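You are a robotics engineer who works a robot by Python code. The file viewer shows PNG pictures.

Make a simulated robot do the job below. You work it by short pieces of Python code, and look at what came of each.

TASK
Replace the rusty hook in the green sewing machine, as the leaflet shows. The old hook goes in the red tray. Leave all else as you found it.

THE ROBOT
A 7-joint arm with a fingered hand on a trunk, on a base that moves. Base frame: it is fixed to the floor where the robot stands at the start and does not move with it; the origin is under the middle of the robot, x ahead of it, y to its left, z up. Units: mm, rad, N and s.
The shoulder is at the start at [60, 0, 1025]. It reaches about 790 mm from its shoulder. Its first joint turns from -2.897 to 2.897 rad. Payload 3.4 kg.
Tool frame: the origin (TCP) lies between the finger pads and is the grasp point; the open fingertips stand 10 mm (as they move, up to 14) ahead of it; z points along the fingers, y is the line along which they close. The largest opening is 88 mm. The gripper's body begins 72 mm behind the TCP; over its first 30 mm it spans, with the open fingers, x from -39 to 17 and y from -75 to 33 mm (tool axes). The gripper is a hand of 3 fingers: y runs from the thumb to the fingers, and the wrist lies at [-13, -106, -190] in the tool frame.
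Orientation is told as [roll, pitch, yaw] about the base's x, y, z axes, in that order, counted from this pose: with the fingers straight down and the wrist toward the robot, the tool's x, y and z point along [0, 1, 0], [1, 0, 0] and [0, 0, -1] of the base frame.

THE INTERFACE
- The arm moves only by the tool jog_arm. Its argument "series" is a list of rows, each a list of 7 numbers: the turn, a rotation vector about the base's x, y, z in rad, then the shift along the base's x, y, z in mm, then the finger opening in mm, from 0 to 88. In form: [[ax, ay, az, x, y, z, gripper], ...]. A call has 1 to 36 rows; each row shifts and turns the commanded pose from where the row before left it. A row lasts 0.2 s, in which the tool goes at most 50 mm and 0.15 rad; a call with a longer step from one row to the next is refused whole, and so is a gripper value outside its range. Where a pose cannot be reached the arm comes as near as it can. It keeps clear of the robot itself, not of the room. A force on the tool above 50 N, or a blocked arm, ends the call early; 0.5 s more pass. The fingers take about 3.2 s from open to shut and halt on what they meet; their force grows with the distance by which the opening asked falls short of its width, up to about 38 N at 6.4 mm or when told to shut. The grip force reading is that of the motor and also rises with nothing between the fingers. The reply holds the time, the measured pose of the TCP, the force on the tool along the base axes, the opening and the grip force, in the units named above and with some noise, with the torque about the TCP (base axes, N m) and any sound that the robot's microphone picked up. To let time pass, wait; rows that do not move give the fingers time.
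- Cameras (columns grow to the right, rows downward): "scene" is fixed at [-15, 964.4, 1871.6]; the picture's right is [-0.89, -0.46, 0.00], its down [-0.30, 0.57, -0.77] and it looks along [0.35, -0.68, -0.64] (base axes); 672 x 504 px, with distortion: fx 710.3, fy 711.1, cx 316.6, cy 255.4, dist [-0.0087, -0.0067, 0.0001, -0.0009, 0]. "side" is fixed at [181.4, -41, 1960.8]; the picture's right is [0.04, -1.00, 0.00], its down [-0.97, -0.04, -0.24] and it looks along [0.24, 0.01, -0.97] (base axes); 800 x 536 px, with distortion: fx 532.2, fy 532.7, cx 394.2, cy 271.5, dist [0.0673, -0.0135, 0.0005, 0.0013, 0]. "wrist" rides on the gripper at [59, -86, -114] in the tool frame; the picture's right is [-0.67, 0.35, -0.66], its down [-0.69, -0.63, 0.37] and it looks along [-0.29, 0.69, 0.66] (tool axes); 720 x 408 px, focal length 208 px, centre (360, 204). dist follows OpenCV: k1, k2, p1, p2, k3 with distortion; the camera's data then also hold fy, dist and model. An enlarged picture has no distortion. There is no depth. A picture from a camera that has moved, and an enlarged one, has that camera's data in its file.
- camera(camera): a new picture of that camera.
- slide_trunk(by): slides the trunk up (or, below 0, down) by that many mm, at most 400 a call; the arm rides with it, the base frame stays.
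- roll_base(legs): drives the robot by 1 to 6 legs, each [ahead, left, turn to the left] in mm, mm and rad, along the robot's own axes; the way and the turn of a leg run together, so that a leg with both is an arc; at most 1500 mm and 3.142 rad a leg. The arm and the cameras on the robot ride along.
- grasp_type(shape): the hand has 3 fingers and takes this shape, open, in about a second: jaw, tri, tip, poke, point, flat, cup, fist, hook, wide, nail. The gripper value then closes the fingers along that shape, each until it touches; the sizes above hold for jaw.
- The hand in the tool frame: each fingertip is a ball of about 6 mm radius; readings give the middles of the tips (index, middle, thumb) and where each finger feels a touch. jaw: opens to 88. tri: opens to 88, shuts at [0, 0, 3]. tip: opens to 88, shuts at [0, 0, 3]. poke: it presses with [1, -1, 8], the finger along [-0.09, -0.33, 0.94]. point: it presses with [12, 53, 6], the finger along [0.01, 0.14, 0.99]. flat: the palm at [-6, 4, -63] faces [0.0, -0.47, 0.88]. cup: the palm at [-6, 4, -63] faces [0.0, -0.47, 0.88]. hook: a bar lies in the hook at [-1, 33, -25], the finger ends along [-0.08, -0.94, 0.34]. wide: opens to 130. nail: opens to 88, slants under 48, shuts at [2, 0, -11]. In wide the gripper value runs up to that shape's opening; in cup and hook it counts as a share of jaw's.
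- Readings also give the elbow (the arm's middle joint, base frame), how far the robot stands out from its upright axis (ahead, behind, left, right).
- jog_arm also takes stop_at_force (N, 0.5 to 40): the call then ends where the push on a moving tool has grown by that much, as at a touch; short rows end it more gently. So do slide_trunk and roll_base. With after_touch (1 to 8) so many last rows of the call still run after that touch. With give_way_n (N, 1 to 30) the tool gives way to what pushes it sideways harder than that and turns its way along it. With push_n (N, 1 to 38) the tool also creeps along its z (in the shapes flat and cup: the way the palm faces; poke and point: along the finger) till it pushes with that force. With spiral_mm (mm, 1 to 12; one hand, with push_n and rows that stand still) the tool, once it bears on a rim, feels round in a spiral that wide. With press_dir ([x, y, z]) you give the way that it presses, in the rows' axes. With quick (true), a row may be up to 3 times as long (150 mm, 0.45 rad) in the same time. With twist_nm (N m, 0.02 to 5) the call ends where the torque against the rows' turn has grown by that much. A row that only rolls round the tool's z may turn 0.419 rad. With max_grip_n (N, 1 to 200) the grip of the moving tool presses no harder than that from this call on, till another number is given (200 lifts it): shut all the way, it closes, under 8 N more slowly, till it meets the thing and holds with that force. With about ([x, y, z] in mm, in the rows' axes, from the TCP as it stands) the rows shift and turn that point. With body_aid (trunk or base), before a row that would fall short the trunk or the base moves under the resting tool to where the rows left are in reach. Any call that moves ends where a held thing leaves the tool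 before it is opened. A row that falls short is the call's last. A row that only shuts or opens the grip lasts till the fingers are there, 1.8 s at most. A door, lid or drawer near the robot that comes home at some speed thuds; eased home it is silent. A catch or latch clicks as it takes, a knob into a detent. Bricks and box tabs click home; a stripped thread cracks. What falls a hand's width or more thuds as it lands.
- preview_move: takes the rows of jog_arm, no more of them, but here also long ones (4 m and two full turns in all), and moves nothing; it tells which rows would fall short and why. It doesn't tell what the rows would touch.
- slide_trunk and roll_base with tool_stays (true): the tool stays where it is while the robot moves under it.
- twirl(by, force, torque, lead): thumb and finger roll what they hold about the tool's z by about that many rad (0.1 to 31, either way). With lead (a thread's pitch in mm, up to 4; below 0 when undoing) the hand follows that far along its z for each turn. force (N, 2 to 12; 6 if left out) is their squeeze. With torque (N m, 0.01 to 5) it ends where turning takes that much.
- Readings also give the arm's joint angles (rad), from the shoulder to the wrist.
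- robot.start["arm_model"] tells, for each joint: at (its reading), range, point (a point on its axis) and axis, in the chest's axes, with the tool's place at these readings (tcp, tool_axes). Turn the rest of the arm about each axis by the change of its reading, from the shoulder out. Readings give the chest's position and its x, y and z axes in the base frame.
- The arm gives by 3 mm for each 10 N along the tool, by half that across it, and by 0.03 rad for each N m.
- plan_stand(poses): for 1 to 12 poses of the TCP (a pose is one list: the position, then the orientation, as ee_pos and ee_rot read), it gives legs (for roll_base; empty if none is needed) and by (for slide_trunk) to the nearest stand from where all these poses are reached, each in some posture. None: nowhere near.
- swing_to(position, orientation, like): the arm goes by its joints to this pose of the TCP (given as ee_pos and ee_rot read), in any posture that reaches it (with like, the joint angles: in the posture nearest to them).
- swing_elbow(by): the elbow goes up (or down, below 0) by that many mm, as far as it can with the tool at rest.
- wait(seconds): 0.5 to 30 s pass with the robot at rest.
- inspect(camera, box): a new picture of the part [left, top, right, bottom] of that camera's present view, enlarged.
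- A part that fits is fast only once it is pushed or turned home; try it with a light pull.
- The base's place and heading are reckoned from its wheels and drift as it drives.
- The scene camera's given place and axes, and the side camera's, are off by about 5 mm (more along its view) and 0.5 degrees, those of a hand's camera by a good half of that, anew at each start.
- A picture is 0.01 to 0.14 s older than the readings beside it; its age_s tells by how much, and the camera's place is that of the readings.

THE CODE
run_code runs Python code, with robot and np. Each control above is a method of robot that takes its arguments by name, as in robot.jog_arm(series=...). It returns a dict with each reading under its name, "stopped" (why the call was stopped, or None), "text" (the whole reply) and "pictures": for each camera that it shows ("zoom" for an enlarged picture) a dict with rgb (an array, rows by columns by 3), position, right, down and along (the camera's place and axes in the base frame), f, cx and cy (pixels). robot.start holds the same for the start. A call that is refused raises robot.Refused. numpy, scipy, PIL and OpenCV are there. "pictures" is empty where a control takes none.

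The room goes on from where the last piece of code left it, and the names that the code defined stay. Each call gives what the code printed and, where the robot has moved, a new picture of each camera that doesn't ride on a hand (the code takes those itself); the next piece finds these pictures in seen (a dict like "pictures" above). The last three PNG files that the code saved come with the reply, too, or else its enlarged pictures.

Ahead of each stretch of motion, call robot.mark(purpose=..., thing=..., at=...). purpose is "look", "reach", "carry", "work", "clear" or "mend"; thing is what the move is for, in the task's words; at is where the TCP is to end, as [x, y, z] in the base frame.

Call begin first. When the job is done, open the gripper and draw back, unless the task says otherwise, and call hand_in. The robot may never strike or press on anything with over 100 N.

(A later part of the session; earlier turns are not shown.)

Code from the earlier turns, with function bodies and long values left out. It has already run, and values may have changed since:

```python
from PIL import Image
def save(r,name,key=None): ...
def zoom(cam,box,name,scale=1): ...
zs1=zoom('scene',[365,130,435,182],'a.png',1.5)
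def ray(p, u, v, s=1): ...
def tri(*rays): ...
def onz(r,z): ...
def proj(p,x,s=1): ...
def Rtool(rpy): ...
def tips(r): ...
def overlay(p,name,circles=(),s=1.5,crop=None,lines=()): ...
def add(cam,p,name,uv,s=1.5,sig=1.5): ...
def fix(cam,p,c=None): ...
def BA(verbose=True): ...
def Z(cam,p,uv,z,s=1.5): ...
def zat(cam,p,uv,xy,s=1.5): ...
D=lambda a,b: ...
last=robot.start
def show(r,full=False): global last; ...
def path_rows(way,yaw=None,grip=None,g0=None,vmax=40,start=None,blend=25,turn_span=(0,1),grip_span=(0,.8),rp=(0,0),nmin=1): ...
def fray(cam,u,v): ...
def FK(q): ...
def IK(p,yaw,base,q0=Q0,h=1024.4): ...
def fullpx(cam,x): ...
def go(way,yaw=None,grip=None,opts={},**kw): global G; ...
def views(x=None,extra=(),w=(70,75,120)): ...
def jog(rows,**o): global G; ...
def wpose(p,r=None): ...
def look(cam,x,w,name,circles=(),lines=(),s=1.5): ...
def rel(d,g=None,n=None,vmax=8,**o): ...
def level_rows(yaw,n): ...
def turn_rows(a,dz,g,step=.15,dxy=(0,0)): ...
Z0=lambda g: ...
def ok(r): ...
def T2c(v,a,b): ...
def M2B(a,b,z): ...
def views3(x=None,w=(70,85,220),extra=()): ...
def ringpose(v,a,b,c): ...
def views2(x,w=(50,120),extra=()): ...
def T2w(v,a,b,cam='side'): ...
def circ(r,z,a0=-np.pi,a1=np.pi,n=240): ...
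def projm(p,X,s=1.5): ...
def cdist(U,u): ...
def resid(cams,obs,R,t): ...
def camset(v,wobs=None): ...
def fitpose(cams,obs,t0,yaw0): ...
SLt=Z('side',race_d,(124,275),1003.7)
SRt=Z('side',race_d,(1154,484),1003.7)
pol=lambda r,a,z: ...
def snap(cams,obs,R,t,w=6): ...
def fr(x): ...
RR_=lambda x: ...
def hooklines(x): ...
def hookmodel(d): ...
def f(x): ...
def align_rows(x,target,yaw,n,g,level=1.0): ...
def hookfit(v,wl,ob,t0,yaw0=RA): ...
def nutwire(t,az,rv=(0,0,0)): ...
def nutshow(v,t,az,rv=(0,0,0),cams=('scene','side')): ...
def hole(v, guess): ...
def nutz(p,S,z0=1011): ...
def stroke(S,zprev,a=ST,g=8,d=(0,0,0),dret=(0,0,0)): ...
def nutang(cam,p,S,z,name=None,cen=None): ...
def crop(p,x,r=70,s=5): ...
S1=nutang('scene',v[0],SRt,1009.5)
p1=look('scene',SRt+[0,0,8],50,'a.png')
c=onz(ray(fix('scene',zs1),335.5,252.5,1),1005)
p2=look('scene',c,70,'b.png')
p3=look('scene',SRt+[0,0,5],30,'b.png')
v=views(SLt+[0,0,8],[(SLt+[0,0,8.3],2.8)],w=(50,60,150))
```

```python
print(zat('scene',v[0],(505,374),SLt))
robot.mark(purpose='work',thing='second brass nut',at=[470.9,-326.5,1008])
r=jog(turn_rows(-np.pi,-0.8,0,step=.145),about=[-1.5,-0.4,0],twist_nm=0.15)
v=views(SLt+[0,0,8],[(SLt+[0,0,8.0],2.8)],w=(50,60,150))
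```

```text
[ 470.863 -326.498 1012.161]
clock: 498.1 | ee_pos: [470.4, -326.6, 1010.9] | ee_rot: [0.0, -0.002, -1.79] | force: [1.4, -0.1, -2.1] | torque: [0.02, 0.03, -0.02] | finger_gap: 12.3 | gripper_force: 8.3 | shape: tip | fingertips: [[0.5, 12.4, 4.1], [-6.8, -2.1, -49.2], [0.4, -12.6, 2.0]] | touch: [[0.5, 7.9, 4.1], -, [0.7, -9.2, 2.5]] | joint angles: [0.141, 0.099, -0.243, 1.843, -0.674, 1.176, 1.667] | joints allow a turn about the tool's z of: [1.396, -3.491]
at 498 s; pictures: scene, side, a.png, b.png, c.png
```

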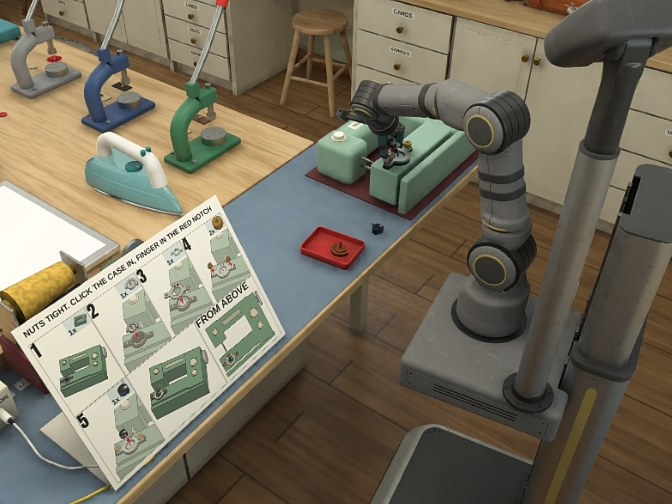

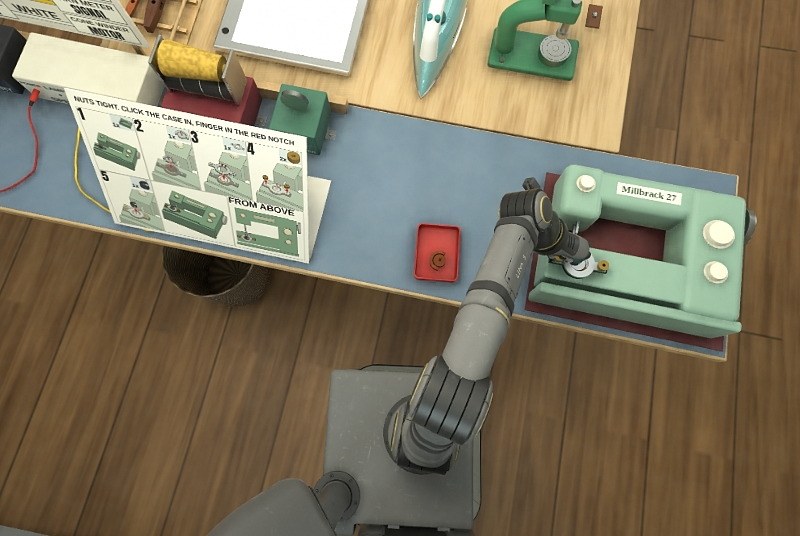

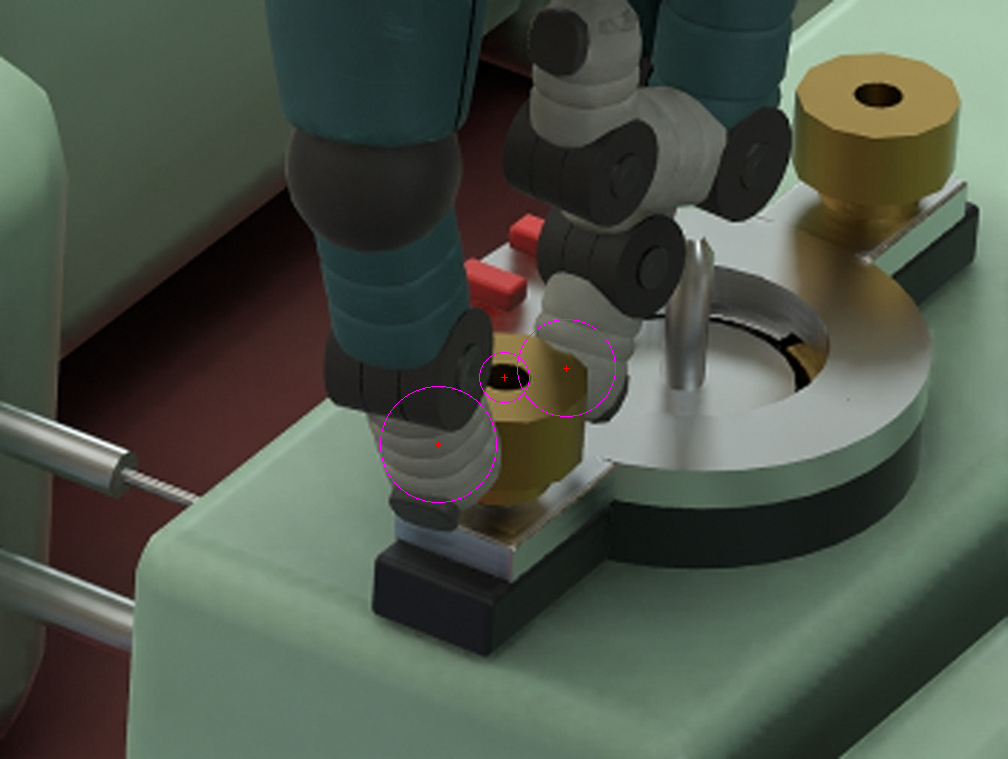

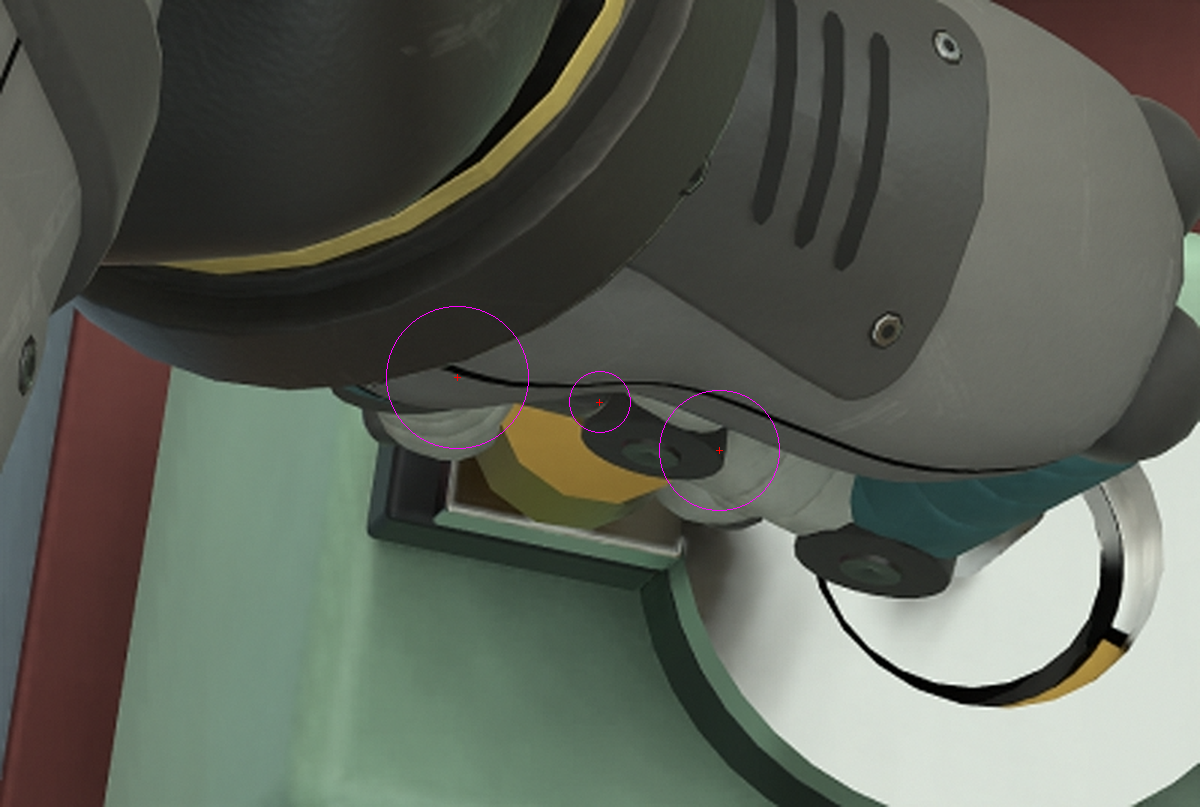

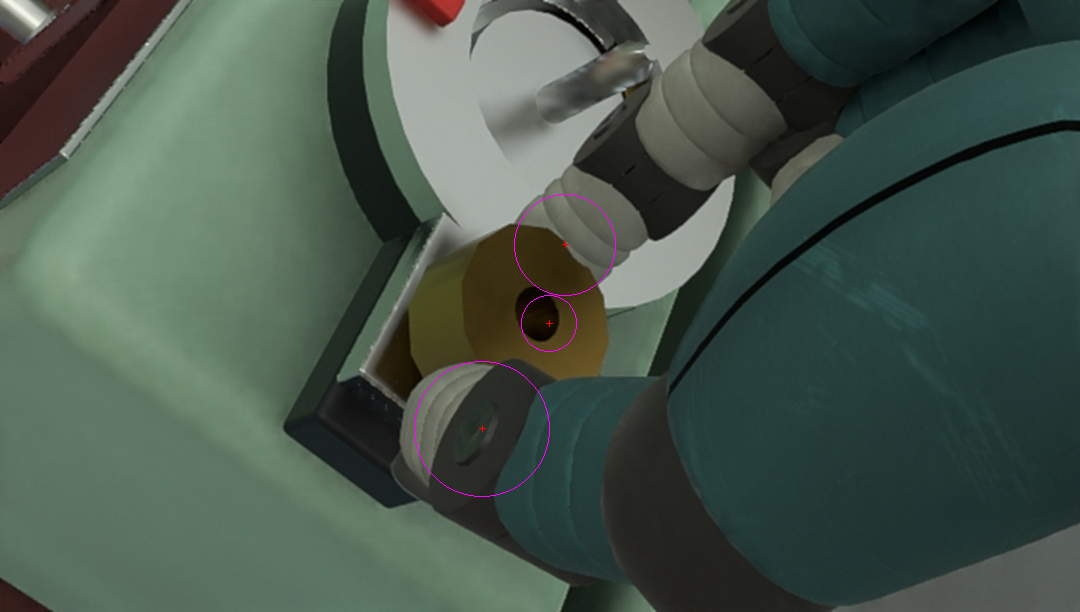

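```python
ok(jog([Z0(26)]+turn_rows(np.pi,-0.7,26,step=.2,dxy=(1.2,0.2))))
p=look('scene',SLt+[0,0,8],50,'a.png');z=nutz(p,SLt,1011.7);print('NUT',z);zn=z[1][2]
assert 1011.5<zn<1011.95 and np.linalg.norm(np.array(last['ee_pos'][:2])-SLt[:2])<2.2
for k in range(4):
    dzr=float(np.clip((zn-0.4-1.6)-last['ee_pos'][2],-0.8,0))*0.6
    z=stroke(SLt,zn,a=np.pi,dret=(0,0,dzr))
    if z is None or zn-z<0.25: zn=z;break
    zn=z
    if np.linalg.norm(np.array(last['ee_pos'][:2])-SLt[:2])>2.8: break
v=views(SLt+[0,0,8],[(SLt+[0,0,6.0],2.8)],w=(50,60,150))
```

```text
clock: 503.3 | ee_pos: [470.9, -327.5, 1011.1] | ee_rot: [-0.004, 0.002, 1.354] | force: [-0.5, 0.2, -0.5] | torque: [0.0, 0.0, -0.01] | finger_gap: 27.0 | gripper_force: 0.1 | shape: tip | fingertips: [[-0.7, 19.3, 3.0], [-6.7, -3.4, -40.7], [-0.5, -20.0, 2.4]] | joint angles: [0.309, 0.63, -0.805, 1.281, 0.869, 1.897, -2.402] | joints allow a turn about the tool's z of: [4.538, -0.349]
NUT (array([504.8, 376.8]), array([ 470.86, -326.5 , 1011.79]), np.int64(1020))
clock: 504.9 | ee_pos: [470.8, -327.3, 1010.9] | ee_rot: [-0.004, 0.002, 1.352] | force: [0.3, -0.8, -0.2] | mean force: [0.27, 0.06, -0.03] | torque: [0.0, 0.01, -0.03] | finger_gap: 14.6 | gripper_force: 8.2 | shape: tip | fingertips: [[0.2, 13.7, 3.4], [-7.0, -3.0, -45.0], [-0.4, -12.9, 2.0]] | touch: [[-0.2, 10.7, 2.5], -, [-0.5, -6.6, 1.8]] | joint angles: [0.309, 0.628, -0.805, 1.283, 0.869, 1.895, -2.402] | joints allow a turn about the tool's z of: [4.538, -0.349]
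clock: 510.1 | ee_pos: [471.4, -326.8, 1011.1] | ee_rot: [0.004, -0.001, -1.793] | force: [-1.2, 2.5, -0.5] | torque: [0.02, 0.02, 0.0] | finger_gap: 15.0 | gripper_force: 7.5 | shape: tip | fingertips: [[1.2, 11.3, 2.7], [-7.2, -2.2, -49.8], [0.1, -13.3, 3.4]] | touch: [[0.6, 8.9, 3.6], -, [0.3, -9.0, 3.6]] | joint angles: [0.147, 0.103, -0.239, 1.836, -0.67, 1.176, 1.667] | joints allow a turn about the tool's z of: [1.396, -3.491]
clock: 515.1 | ee_pos: [470.9, -328.4, 1010.5] | ee_rot: [-0.002, 0.001, 1.354] | force: [-0.4, 0.4, 0.4] | torque: [-0.01, -0.01, -0.02] | finger_gap: 26.3 | gripper_force: 0.1 | shape: tip | fingertips: [[0.3, 18.0, 3.0], [-7.4, -2.4, -40.2], [0.6, -20.0, 3.6]] | joint angles: [0.342, 0.613, -0.747, 1.279, 0.841, 1.883, -2.384] | joints allow a turn about the tool's z of: [4.538, -0.349]
NUT (array([504.7, 379.9]), array([ 470.85, -326.5 , 1011.38]), np.int64(1028))
clock: 516.6 | ee_pos: [471.2, -328.1, 1010.1] | ee_rot: [-0.002, 0.001, 1.354] | force: [0.6, 2.4, 0.4] | mean force: [0.43, 0.53, 0.04] | torque: [-0.01, -0.03, -0.02] | finger_gap: 13.2 | gripper_force: 8.0 | shape: tip | fingertips: [[-0.8, 12.4, 4.0], [-6.5, -2.7, -44.7], [-0.1, -11.5, 1.5]] | touch: [[0.0, 9.5, 4.1], -, [-0.5, -7.8, 2.3]] | joint angles: [0.342, 0.613, -0.747, 1.279, 0.841, 1.883, -2.384] | joints allow a turn about the tool's z of: [4.538, -0.349]
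clock: 521.8 | ee_pos: [471.8, -327.3, 1010.9] | ee_rot: [0.0, -0.003, -1.791] | force: [-0.4, 1.5, -0.3] | torque: [0.0, 0.03, 0.0] | finger_gap: 12.1 | gripper_force: 7.6 | shape: tip | fingertips: [[0.8, 12.0, 2.9], [-7.3, -2.0, -49.8], [-1.0, -14.0, 2.4]] | touch: [[1.4, 8.2, 3.4], -, [-0.7, -9.6, 1.4]] | joint angles: [0.152, 0.11, -0.234, 1.831, -0.672, 1.18, 1.663] | joints allow a turn about the tool's z of: [1.396, -3.491]
clock: 527.0 | ee_pos: [471.3, -327.4, 1010.9] | ee_rot: [-0.005, 0.001, 1.355] | force: [-0.3, 0.5, 0.0] | torque: [0.01, 0.0, -0.01] | finger_gap: 23.4 | gripper_force: 0.0 | shape: tip | fingertips: [[0.3, 19.0, 4.2], [-6.7, -3.0, -38.9], [-0.4, -20.5, 2.6]] | joint angles: [0.311, 0.627, -0.798, 1.283, 0.866, 1.894, -2.4] | joints allow a turn about the tool's z of: [4.538, -0.349]
NUT (array([504.5, 382.8]), array([ 470.85, -326.5 , 1011.01]), np.int64(1029))
clock: 528.4 | ee_pos: [471.6, -327.2, 1010.5] | ee_rot: [-0.005, 0.001, 1.353] | force: [0.1, 0.9, 0.0] | mean force: [0.08, 0.48, 0.06] | torque: [0.02, 0.0, 0.0] | finger_gap: 11.4 | gripper_force: 7.9 | shape: tip | fingertips: [[0.1, 13.1, 3.5], [-6.9, -2.6, -45.8], [0.1, -11.9, 2.0]] | touch: [[0.1, 9.2, 4.4], -, [-0.5, -7.6, 2.6]] | joint angles: [0.311, 0.627, -0.798, 1.285, 0.866, 1.892, -2.398] | joints allow a turn about the tool's z of: [4.538, -0.349]
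clock: 534.0 | ee_pos: [470.0, -327.0, 1011.0] | ee_rot: [-0.001, 0.003, -1.788] | force: [-1.1, 0.9, -0.9] | torque: [-0.01, -0.01, 0.05] | finger_gap: 11.1 | gripper_force: 8.0 | shape: tip | fingertips: [[1.3, 10.9, 3.7], [-6.7, -2.3, -49.2], [-0.3, -13.9, 3.3]] | touch: [[0.5, 8.5, 3.5], -, [0.8, -10.1, 2.6]] | joint angles: [0.131, 0.105, -0.258, 1.836, -0.663, 1.175, 1.655] | joints allow a turn about the tool's z of: [1.396, -3.491]
clock: 539.0 | ee_pos: [470.4, -328.3, 1010.7] | ee_rot: [-0.003, 0.003, 1.351] | force: [-0.7, -0.4, 0.0] | torque: [-0.01, 0.0, 0.0] | finger_gap: 24.5 | gripper_force: 0.1 | shape: tip | fingertips: [[-0.4, 18.9, 1.7], [-7.8, -2.7, -40.0], [1.2, -19.8, 2.7]] | joint angles: [0.304, 0.632, -0.813, 1.279, 0.874, 1.901, -2.4] | joints allow a turn about the tool's z of: [4.538, -0.349]
NUT (array([504.3, 385.9]), array([ 470.85, -326.5 , 1010.6 ]), np.int64(1027))
clock: 540.3 | ee_pos: [470.6, -328.0, 1010.5] | ee_rot: [-0.005, 0.002, 1.349] | force: [0.0, 0.3, -0.3] | mean force: [0.12, 0.19, 0.08] | torque: [0.03, -0.01, -0.02] | finger_gap: 12.1 | gripper_force: 8.0 | shape: tip | fingertips: [[1.3, 14.3, 5.1], [-6.1, -3.6, -44.3], [-0.2, -12.4, 1.6]] | touch: [[-0.2, 9.2, 3.7], -, [-0.3, -7.1, 1.9]] | joint angles: [0.304, 0.632, -0.813, 1.279, 0.874, 1.899, -2.4] | joints allow a turn about the tool's z of: [4.538, -0.349]
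clock: 545.4 | ee_pos: [470.9, -327.1, 1011.9] | ee_rot: [0.001, -0.003, -1.781] | force: [-0.2, 2.8, -0.3] | torque: [-0.01, -0.02, 0.04] | finger_gap: 11.3 | gripper_force: 8.2 | shape: tip | fingertips: [[1.2, 12.8, 3.3], [-7.8, -1.6, -48.7], [-0.5, -14.3, 3.2]] | touch: [[-0.1, 8.8, 3.6], -, [1.1, -9.3, 2.6]] | joint angles: [0.134, 0.099, -0.253, 1.84, -0.674, 1.171, 1.658] | joints allow a turn about the tool's z of: [1.396, -3.491]
clock: 550.4 | ee_pos: [470.8, -327.0, 1013.1] | ee_rot: [0.004, -0.001, 1.352] | force: [0.2, -0.6, -0.6] | torque: [0.0, 0.01, 0.01] | finger_gap: 26.4 | gripper_force: 0.0 | shape: tip | fingertips: [[0.6, 19.2, 2.9], [-6.8, -3.9, -40.3], [0.2, -20.7, 2.1]] | joint angles: [0.321, 0.634, -0.791, 1.267, 0.869, 1.904, -2.389] | joints allow a turn about the tool's z of: [4.538, -0.349]
NUT (array([503.9, 388.9]), array([ 470.86, -326.5 , 1010.2 ]), np.int64(1033))
at 550 s; pictures: scene, side, a.png, b.png, c.png
```

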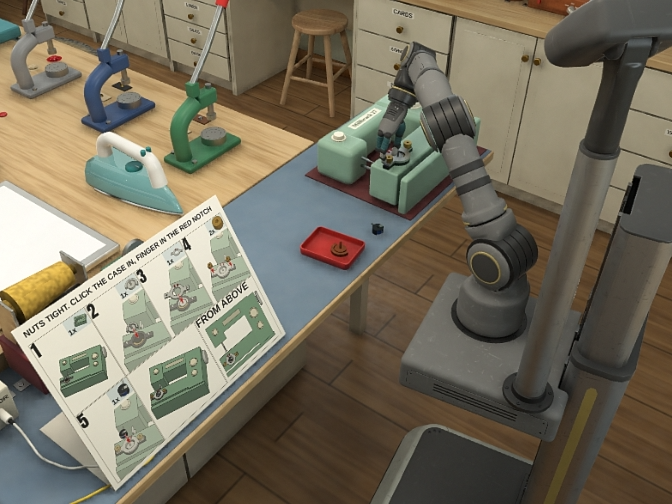

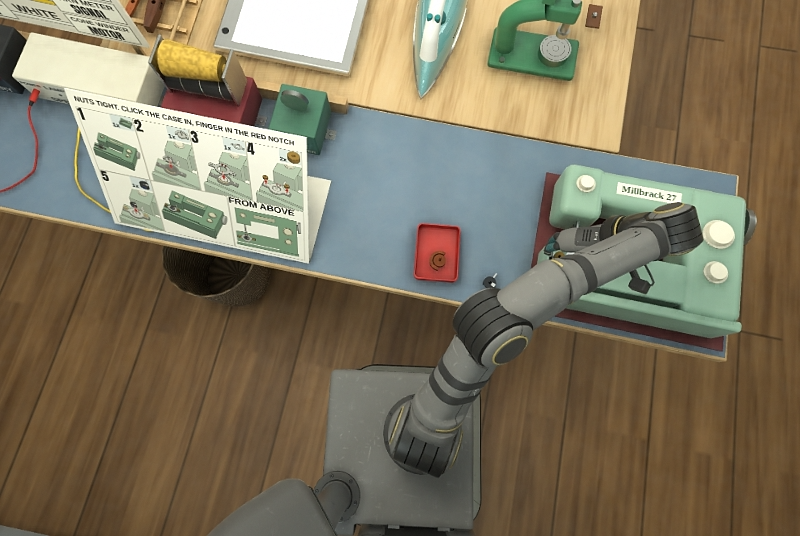

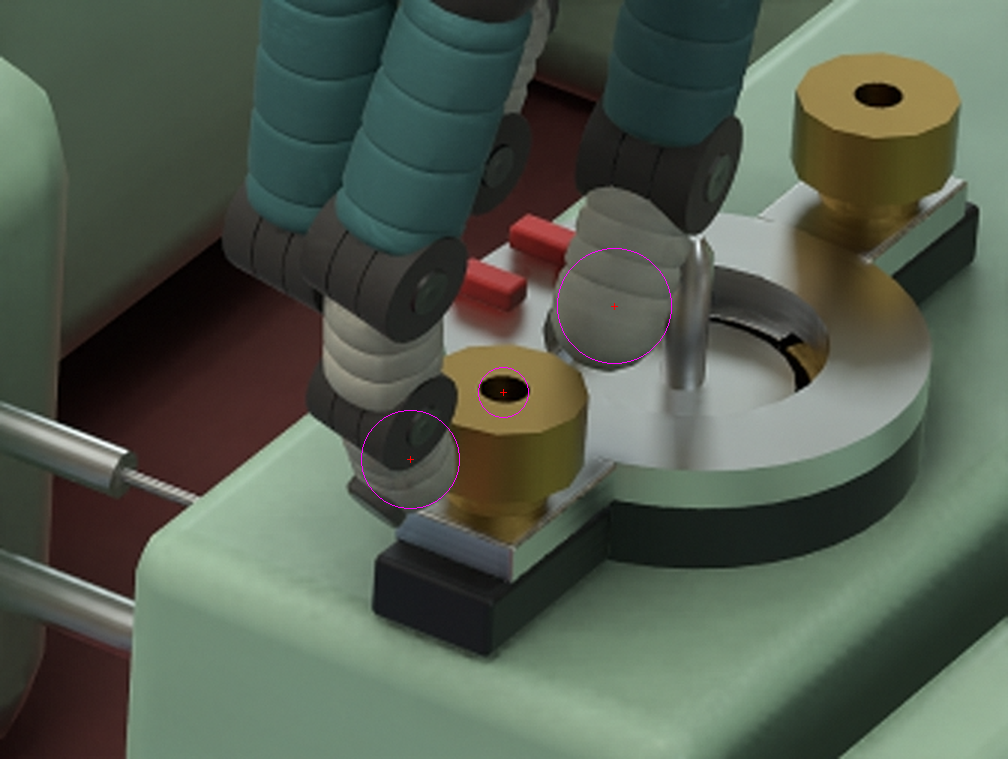

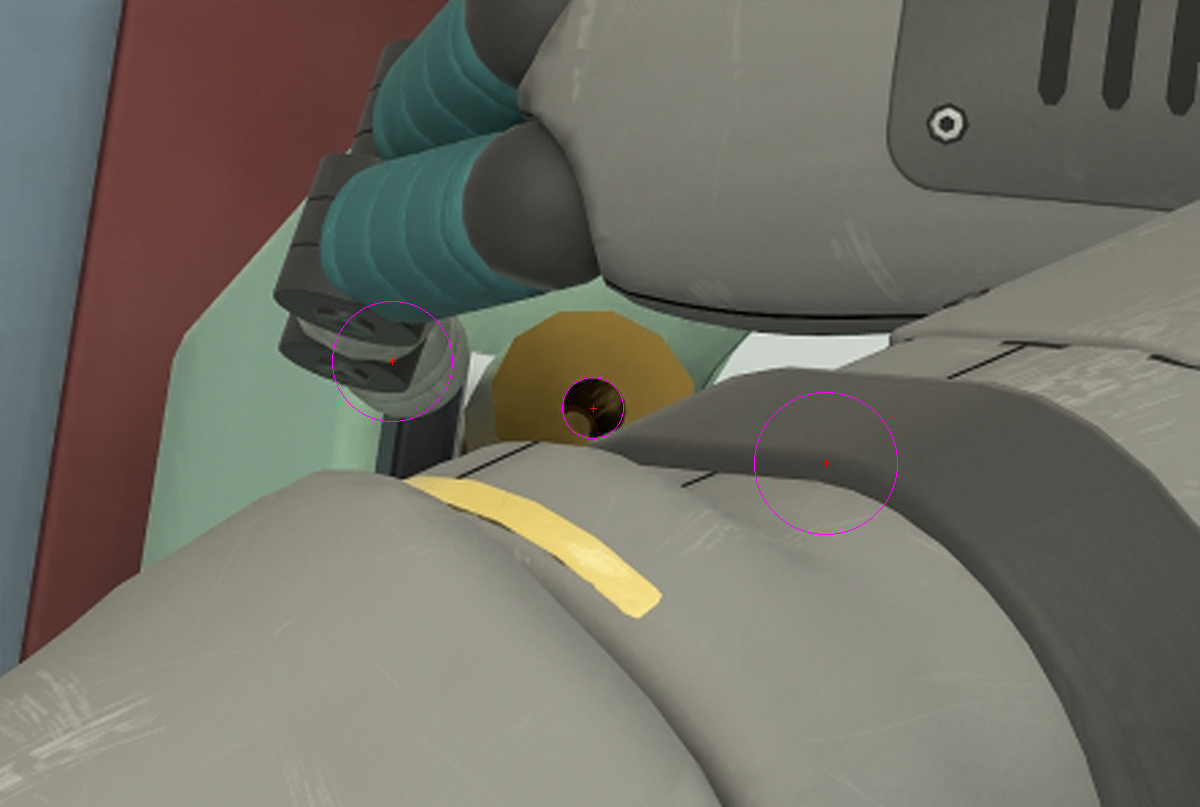

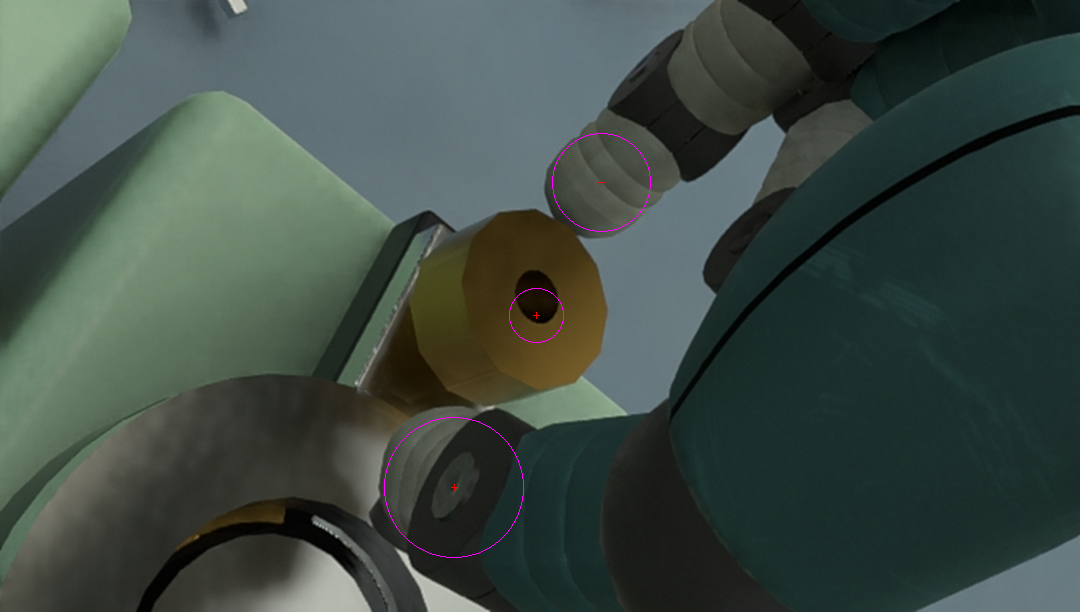

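```python
jog([[0,0,0,0,0.2,-2.2,26],[0,0,0,0,0.3,-2.1,23]],stop_at_force=3)
zn=stroke(SLt,zn,a=np.pi,dret=(0,0,-0.5))
v=views(SLt+[0,0,8],[(SLt+[0,0,6.0],2.8)],w=(50,60,150))
```

```text
clock: 551.6 | ee_pos: [471.5, -327.9, 1006.9] | ee_rot: [0.005, -0.001, 1.352] | force: [0.1, -0.1, -0.3] | torque: [0.01, -0.02, 0.02] | finger_gap: 22.3 | gripper_force: 0.0 | shape: tip | fingertips: [[0.0, 16.4, 2.9], [-6.8, -3.9, -40.3], [-0.2, -17.7, 3.1]] | joint angles: [0.318, 0.635, -0.789, 1.281, 0.867, 1.892, -2.395] | joints allow a turn about the tool's z of: [4.538, -0.524]
clock: 552.9 | ee_pos: [471.7, -327.7, 1006.6] | ee_rot: [0.005, -0.001, 1.352] | force: [0.1, 0.4, 0.5] | mean force: [0.16, 0.08, 0.23] | torque: [0.01, 0.03, 0.0] | finger_gap: 14.7 | gripper_force: 8.2 | shape: tip | fingertips: [[0.9, 13.0, 3.2], [-7.8, -2.6, -44.3], [0.9, -11.9, 2.5]] | touch: [[-0.1, 9.9, 3.4], -, [1.6, -7.7, 2.0]] | joint angles: [0.318, 0.635, -0.787, 1.281, 0.867, 1.892, -2.396] | joints allow a turn about the tool's z of: [4.538, -0.524]
clock: 558.2 | ee_pos: [471.2, -327.2, 1006.4] | ee_rot: [0.002, -0.002, -1.786] | force: [-1.6, 2.1, -1.0] | torque: [-0.02, -0.01, 0.02] | finger_gap: 13.2 | gripper_force: 8.0 | shape: tip | fingertips: [[-0.1, 12.0, 2.6], [-8.2, -1.6, -48.4], [0.4, -12.4, 2.4]] | touch: [[0.6, 9.0, 2.4], -, [1.0, -9.6, 3.2]] | joint angles: [0.148, 0.106, -0.236, 1.847, -0.677, 1.166, 1.674] | joints allow a turn about the tool's z of: [1.396, -3.665]
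clock: 564.3 | ee_pos: [470.6, -326.4, 1006.6] | ee_rot: [-0.001, 0.002, 1.358] | force: [0.1, -0.4, 1.0] | torque: [-0.03, 0.01, 0.06] | finger_gap: 28.8 | gripper_force: 0.0 | shape: tip | fingertips: [[-0.9, 18.1, 3.3], [-7.7, -2.6, -39.9], [-0.2, -20.5, 2.4]] | touch: [-, -, [4.3, -23.1, 9.8]] | joint angles: [0.314, 0.625, -0.782, 1.299, 0.853, 1.878, -2.407] | joints allow a turn about the tool's z of: [4.712, -0.524]
NUT (array([503.6, 392. ]), array([ 470.87, -326.5 , 1009.79]), np.int64(1033))
at 564 s; pictures: scene, side, a.png, b.png, c.png
```

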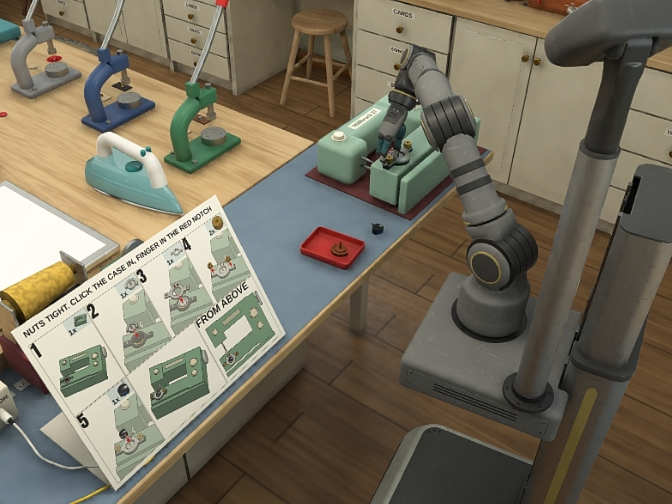

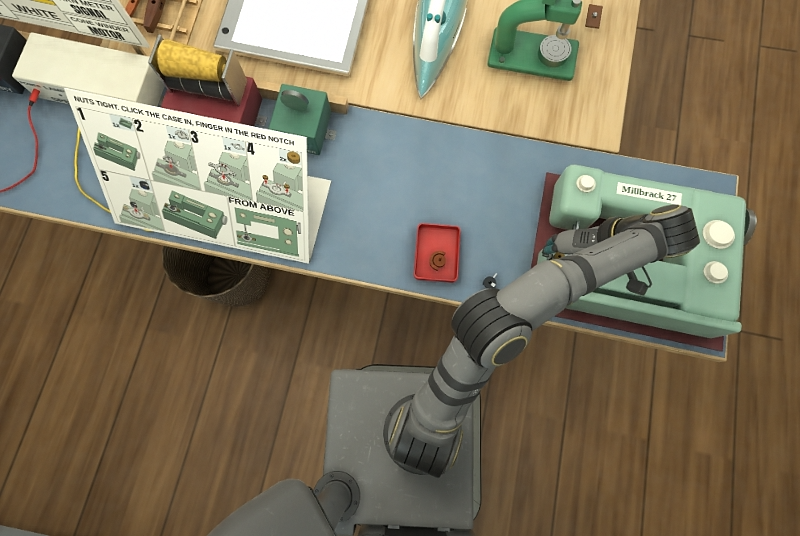

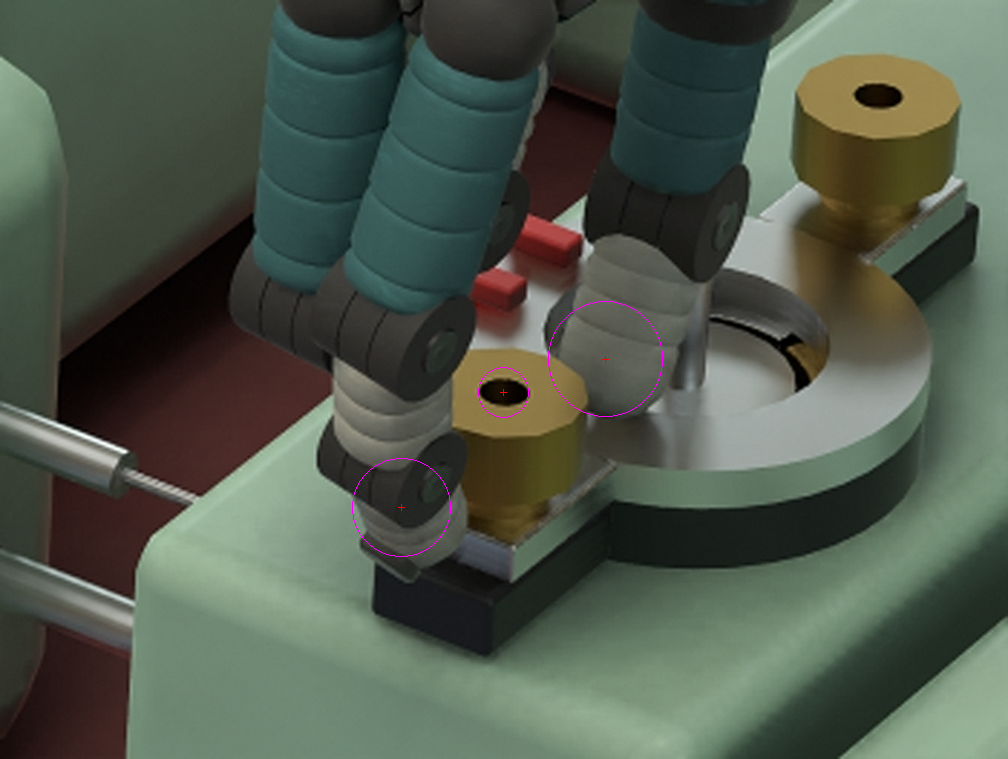

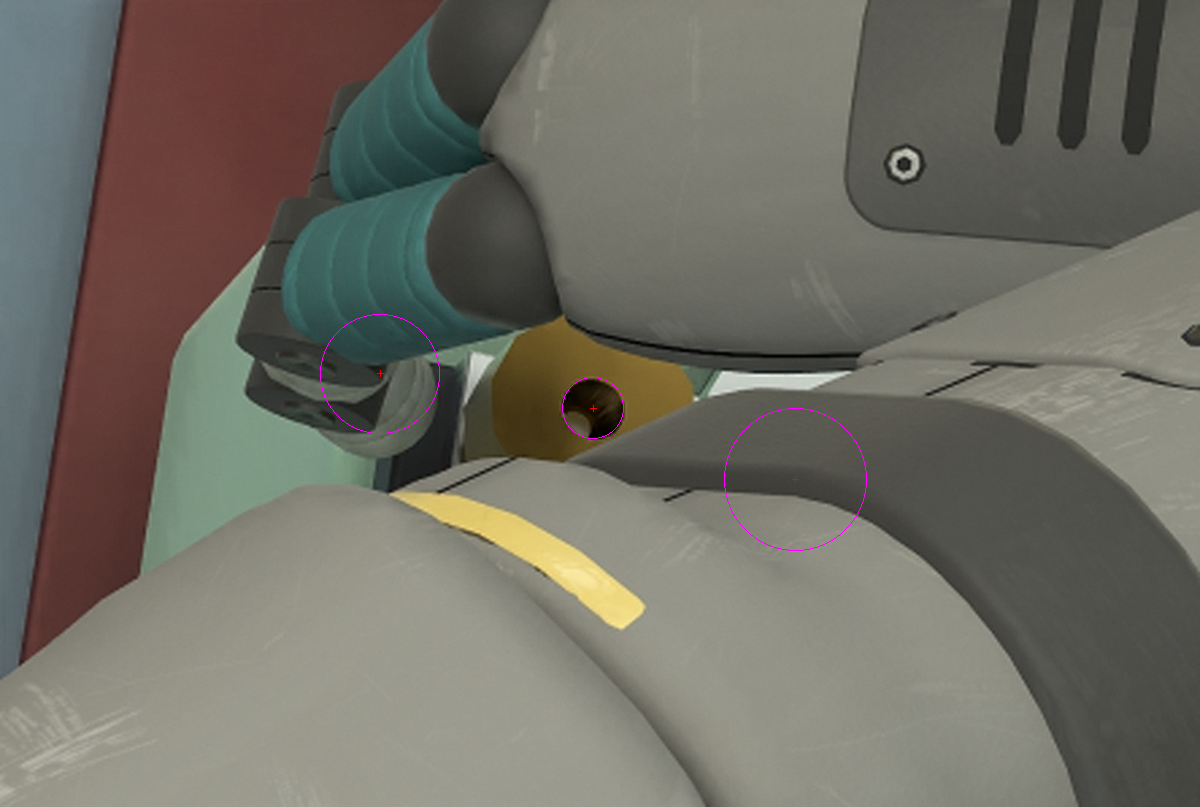

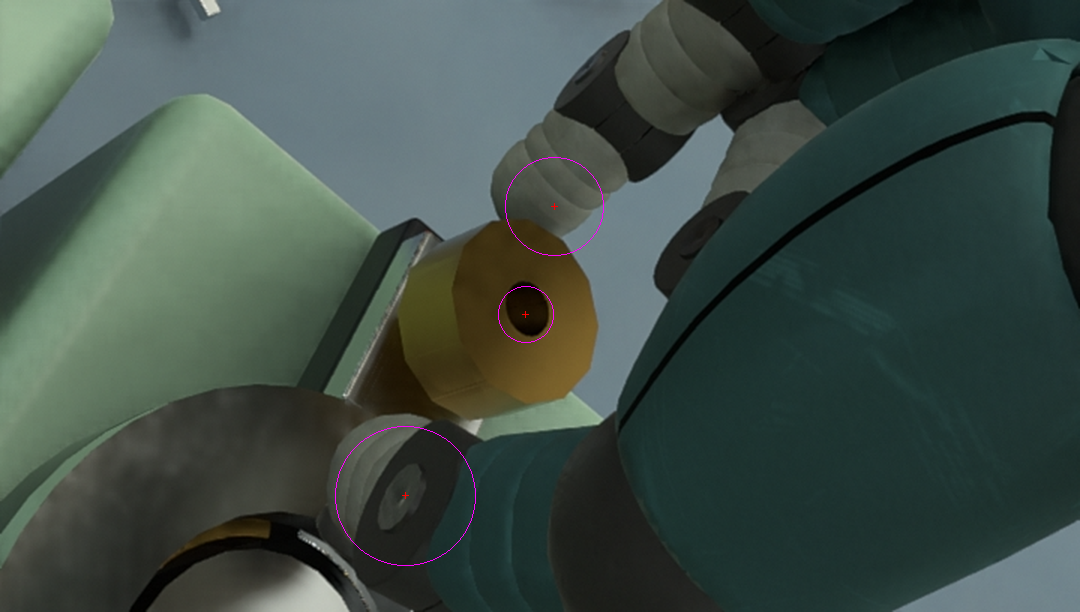

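```python
jog([[0,0,0,0.4,-0.2,1.8,23],Z0(0),Z0(0)],max_grip_n=14)
r=jog(turn_rows(-3.0,-0.3,0,step=.1),twist_nm=0.15)
v=views(SLt+[0,0,8],[(SLt+[0,0,6.0],2.8)],w=(50,60,150))
print(nutz(v[0],SLt,1009.6))
```

```text
clock: 565.7 | ee_pos: [470.6, -326.0, 1008.4] | ee_rot: [-0.001, 0.0, 1.358] | force: [-0.5, 0.4, 0.4] | mean force: [-0.8, 1.11, 0.07] | torque: [0.01, -0.01, 0.03] | finger_gap: 17.6 | gripper_force: 13.7 | shape: tip | fingertips: [[-0.8, 12.1, 1.4], [-6.9, -3.1, -47.3], [0.1, -13.3, 1.5]] | touch: [[0.2, 8.8, 2.0], -, [0.9, -9.0, 1.0]] | joint angles: [0.318, 0.625, -0.78, 1.292, 0.855, 1.883, -2.402] | joints allow a turn about the tool's z of: [4.538, -0.524]
clock: 574.4 | ee_pos: [469.4, -327.0, 1008.9] | ee_rot: [-0.001, -0.001, -1.642] | force: [-8.0, 1.9, 0.1] | torque: [0.03, 0.01, 0.1] | finger_gap: 16.6 | gripper_force: 14.4 | shape: tip | fingertips: [[0.0, 10.8, 1.9], [-7.6, -1.7, -49.1], [-2.5, -12.8, 0.5]] | touch: [[0.6, 7.6, 1.4], -, [-0.1, -9.8, 1.5]] | joint angles: [0.155, 0.049, -0.241, 1.908, -0.695, 1.073, 1.555] | joints allow a turn about the tool's z of: [1.571, -3.491]
(array([484.9, 392.1]), array([ 472.83, -325.75, 1009.64]), np.int64(1845))
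at 574 s; pictures: scene, side, a.png, b.png, c.png
```

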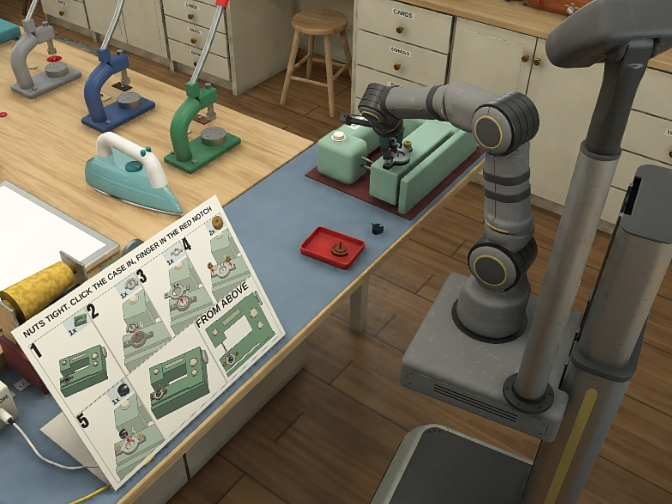

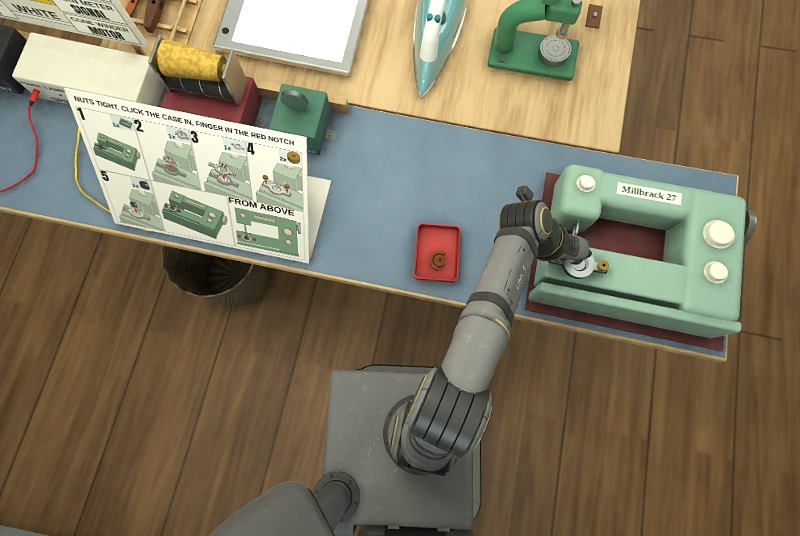

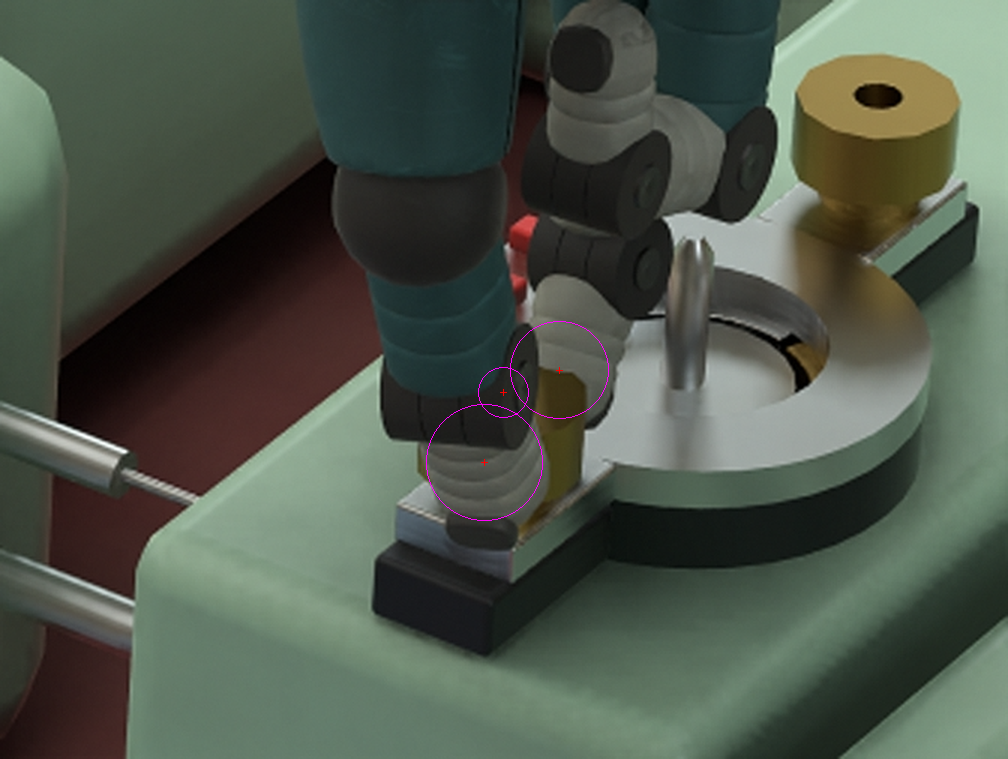

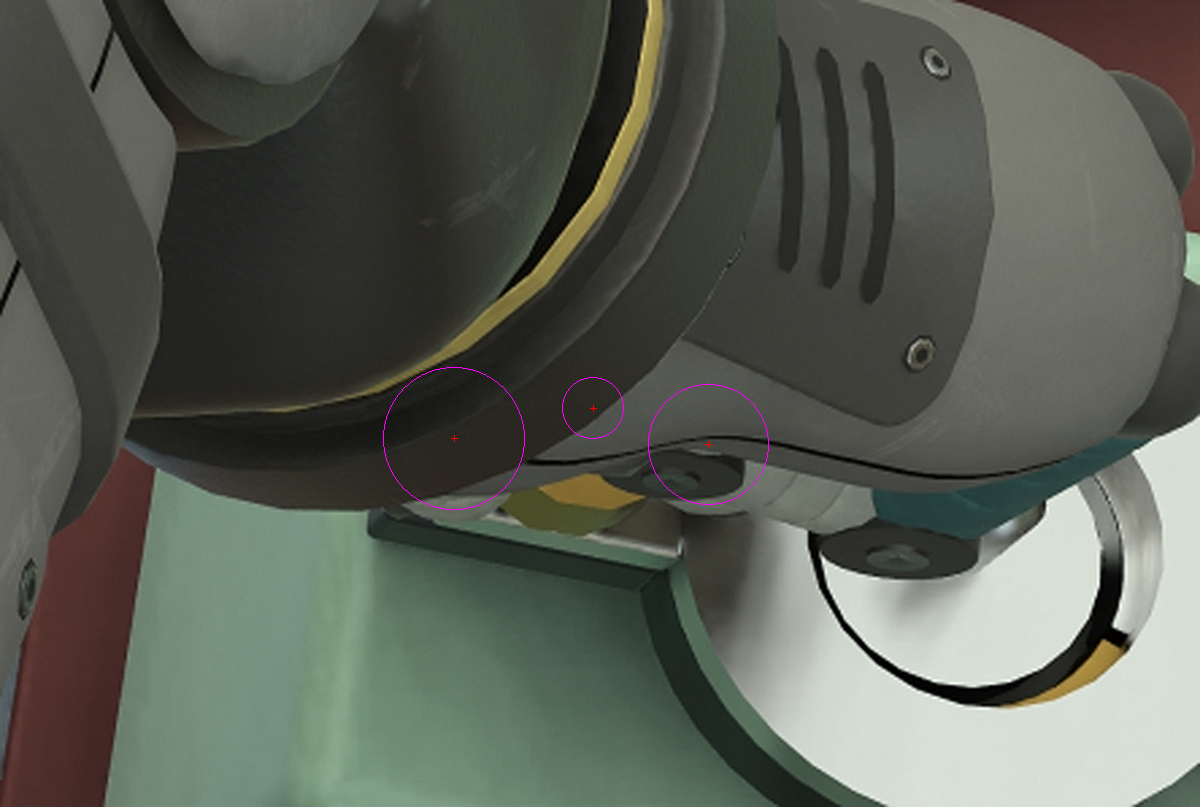

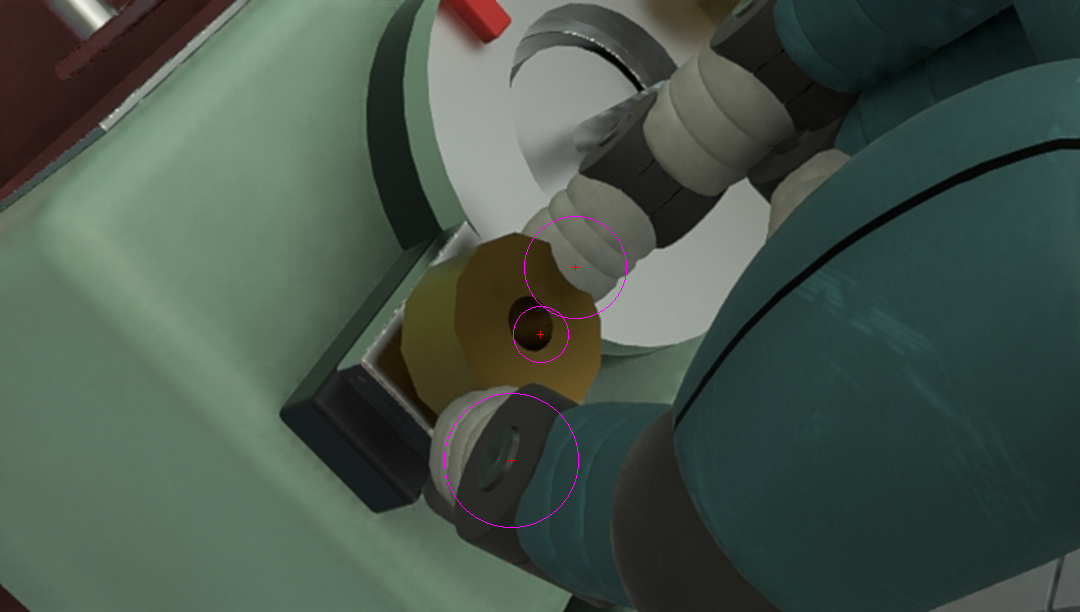

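```python
W0=nutang('wrist',v[2],SLt,1009.5)
r=jog(turn_rows(-0.4,0,0,step=.08,dxy=(1.2,0.4)),twist_nm=0.06)
v=views(SLt+[0,0,8],[(SLt+[0,0,6.0],2.8)],w=(50,60,150))
W1=nutang('wrist',v[2],SLt,1009.5)
Image.fromarray(np.hstack([W0,W1])).save('n.png')
```

```text
clock: 576.1 | ee_pos: [473.0, -326.7, 1009.5] | ee_rot: [0.002, 0.003, -2.042] | force: [2.3, -4.0, 0.8] | torque: [-0.02, 0.01, 0.03] | finger_gap: 13.9 | gripper_force: 14.2 | shape: tip | fingertips: [[1.0, 11.0, 2.7], [-7.6, -1.7, -49.1], [7.5, -9.7, 2.6]] | touch: [[-0.6, 7.9, 3.3], -, [5.4, -5.2, 2.5]] | joint angles: [0.14, 0.209, -0.251, 1.714, -0.609, 1.335, 1.838] | joints allow a turn about the tool's z of: [1.222, -3.84]
at 576 s; pictures: scene, side, b.png, c.png, n.png
```

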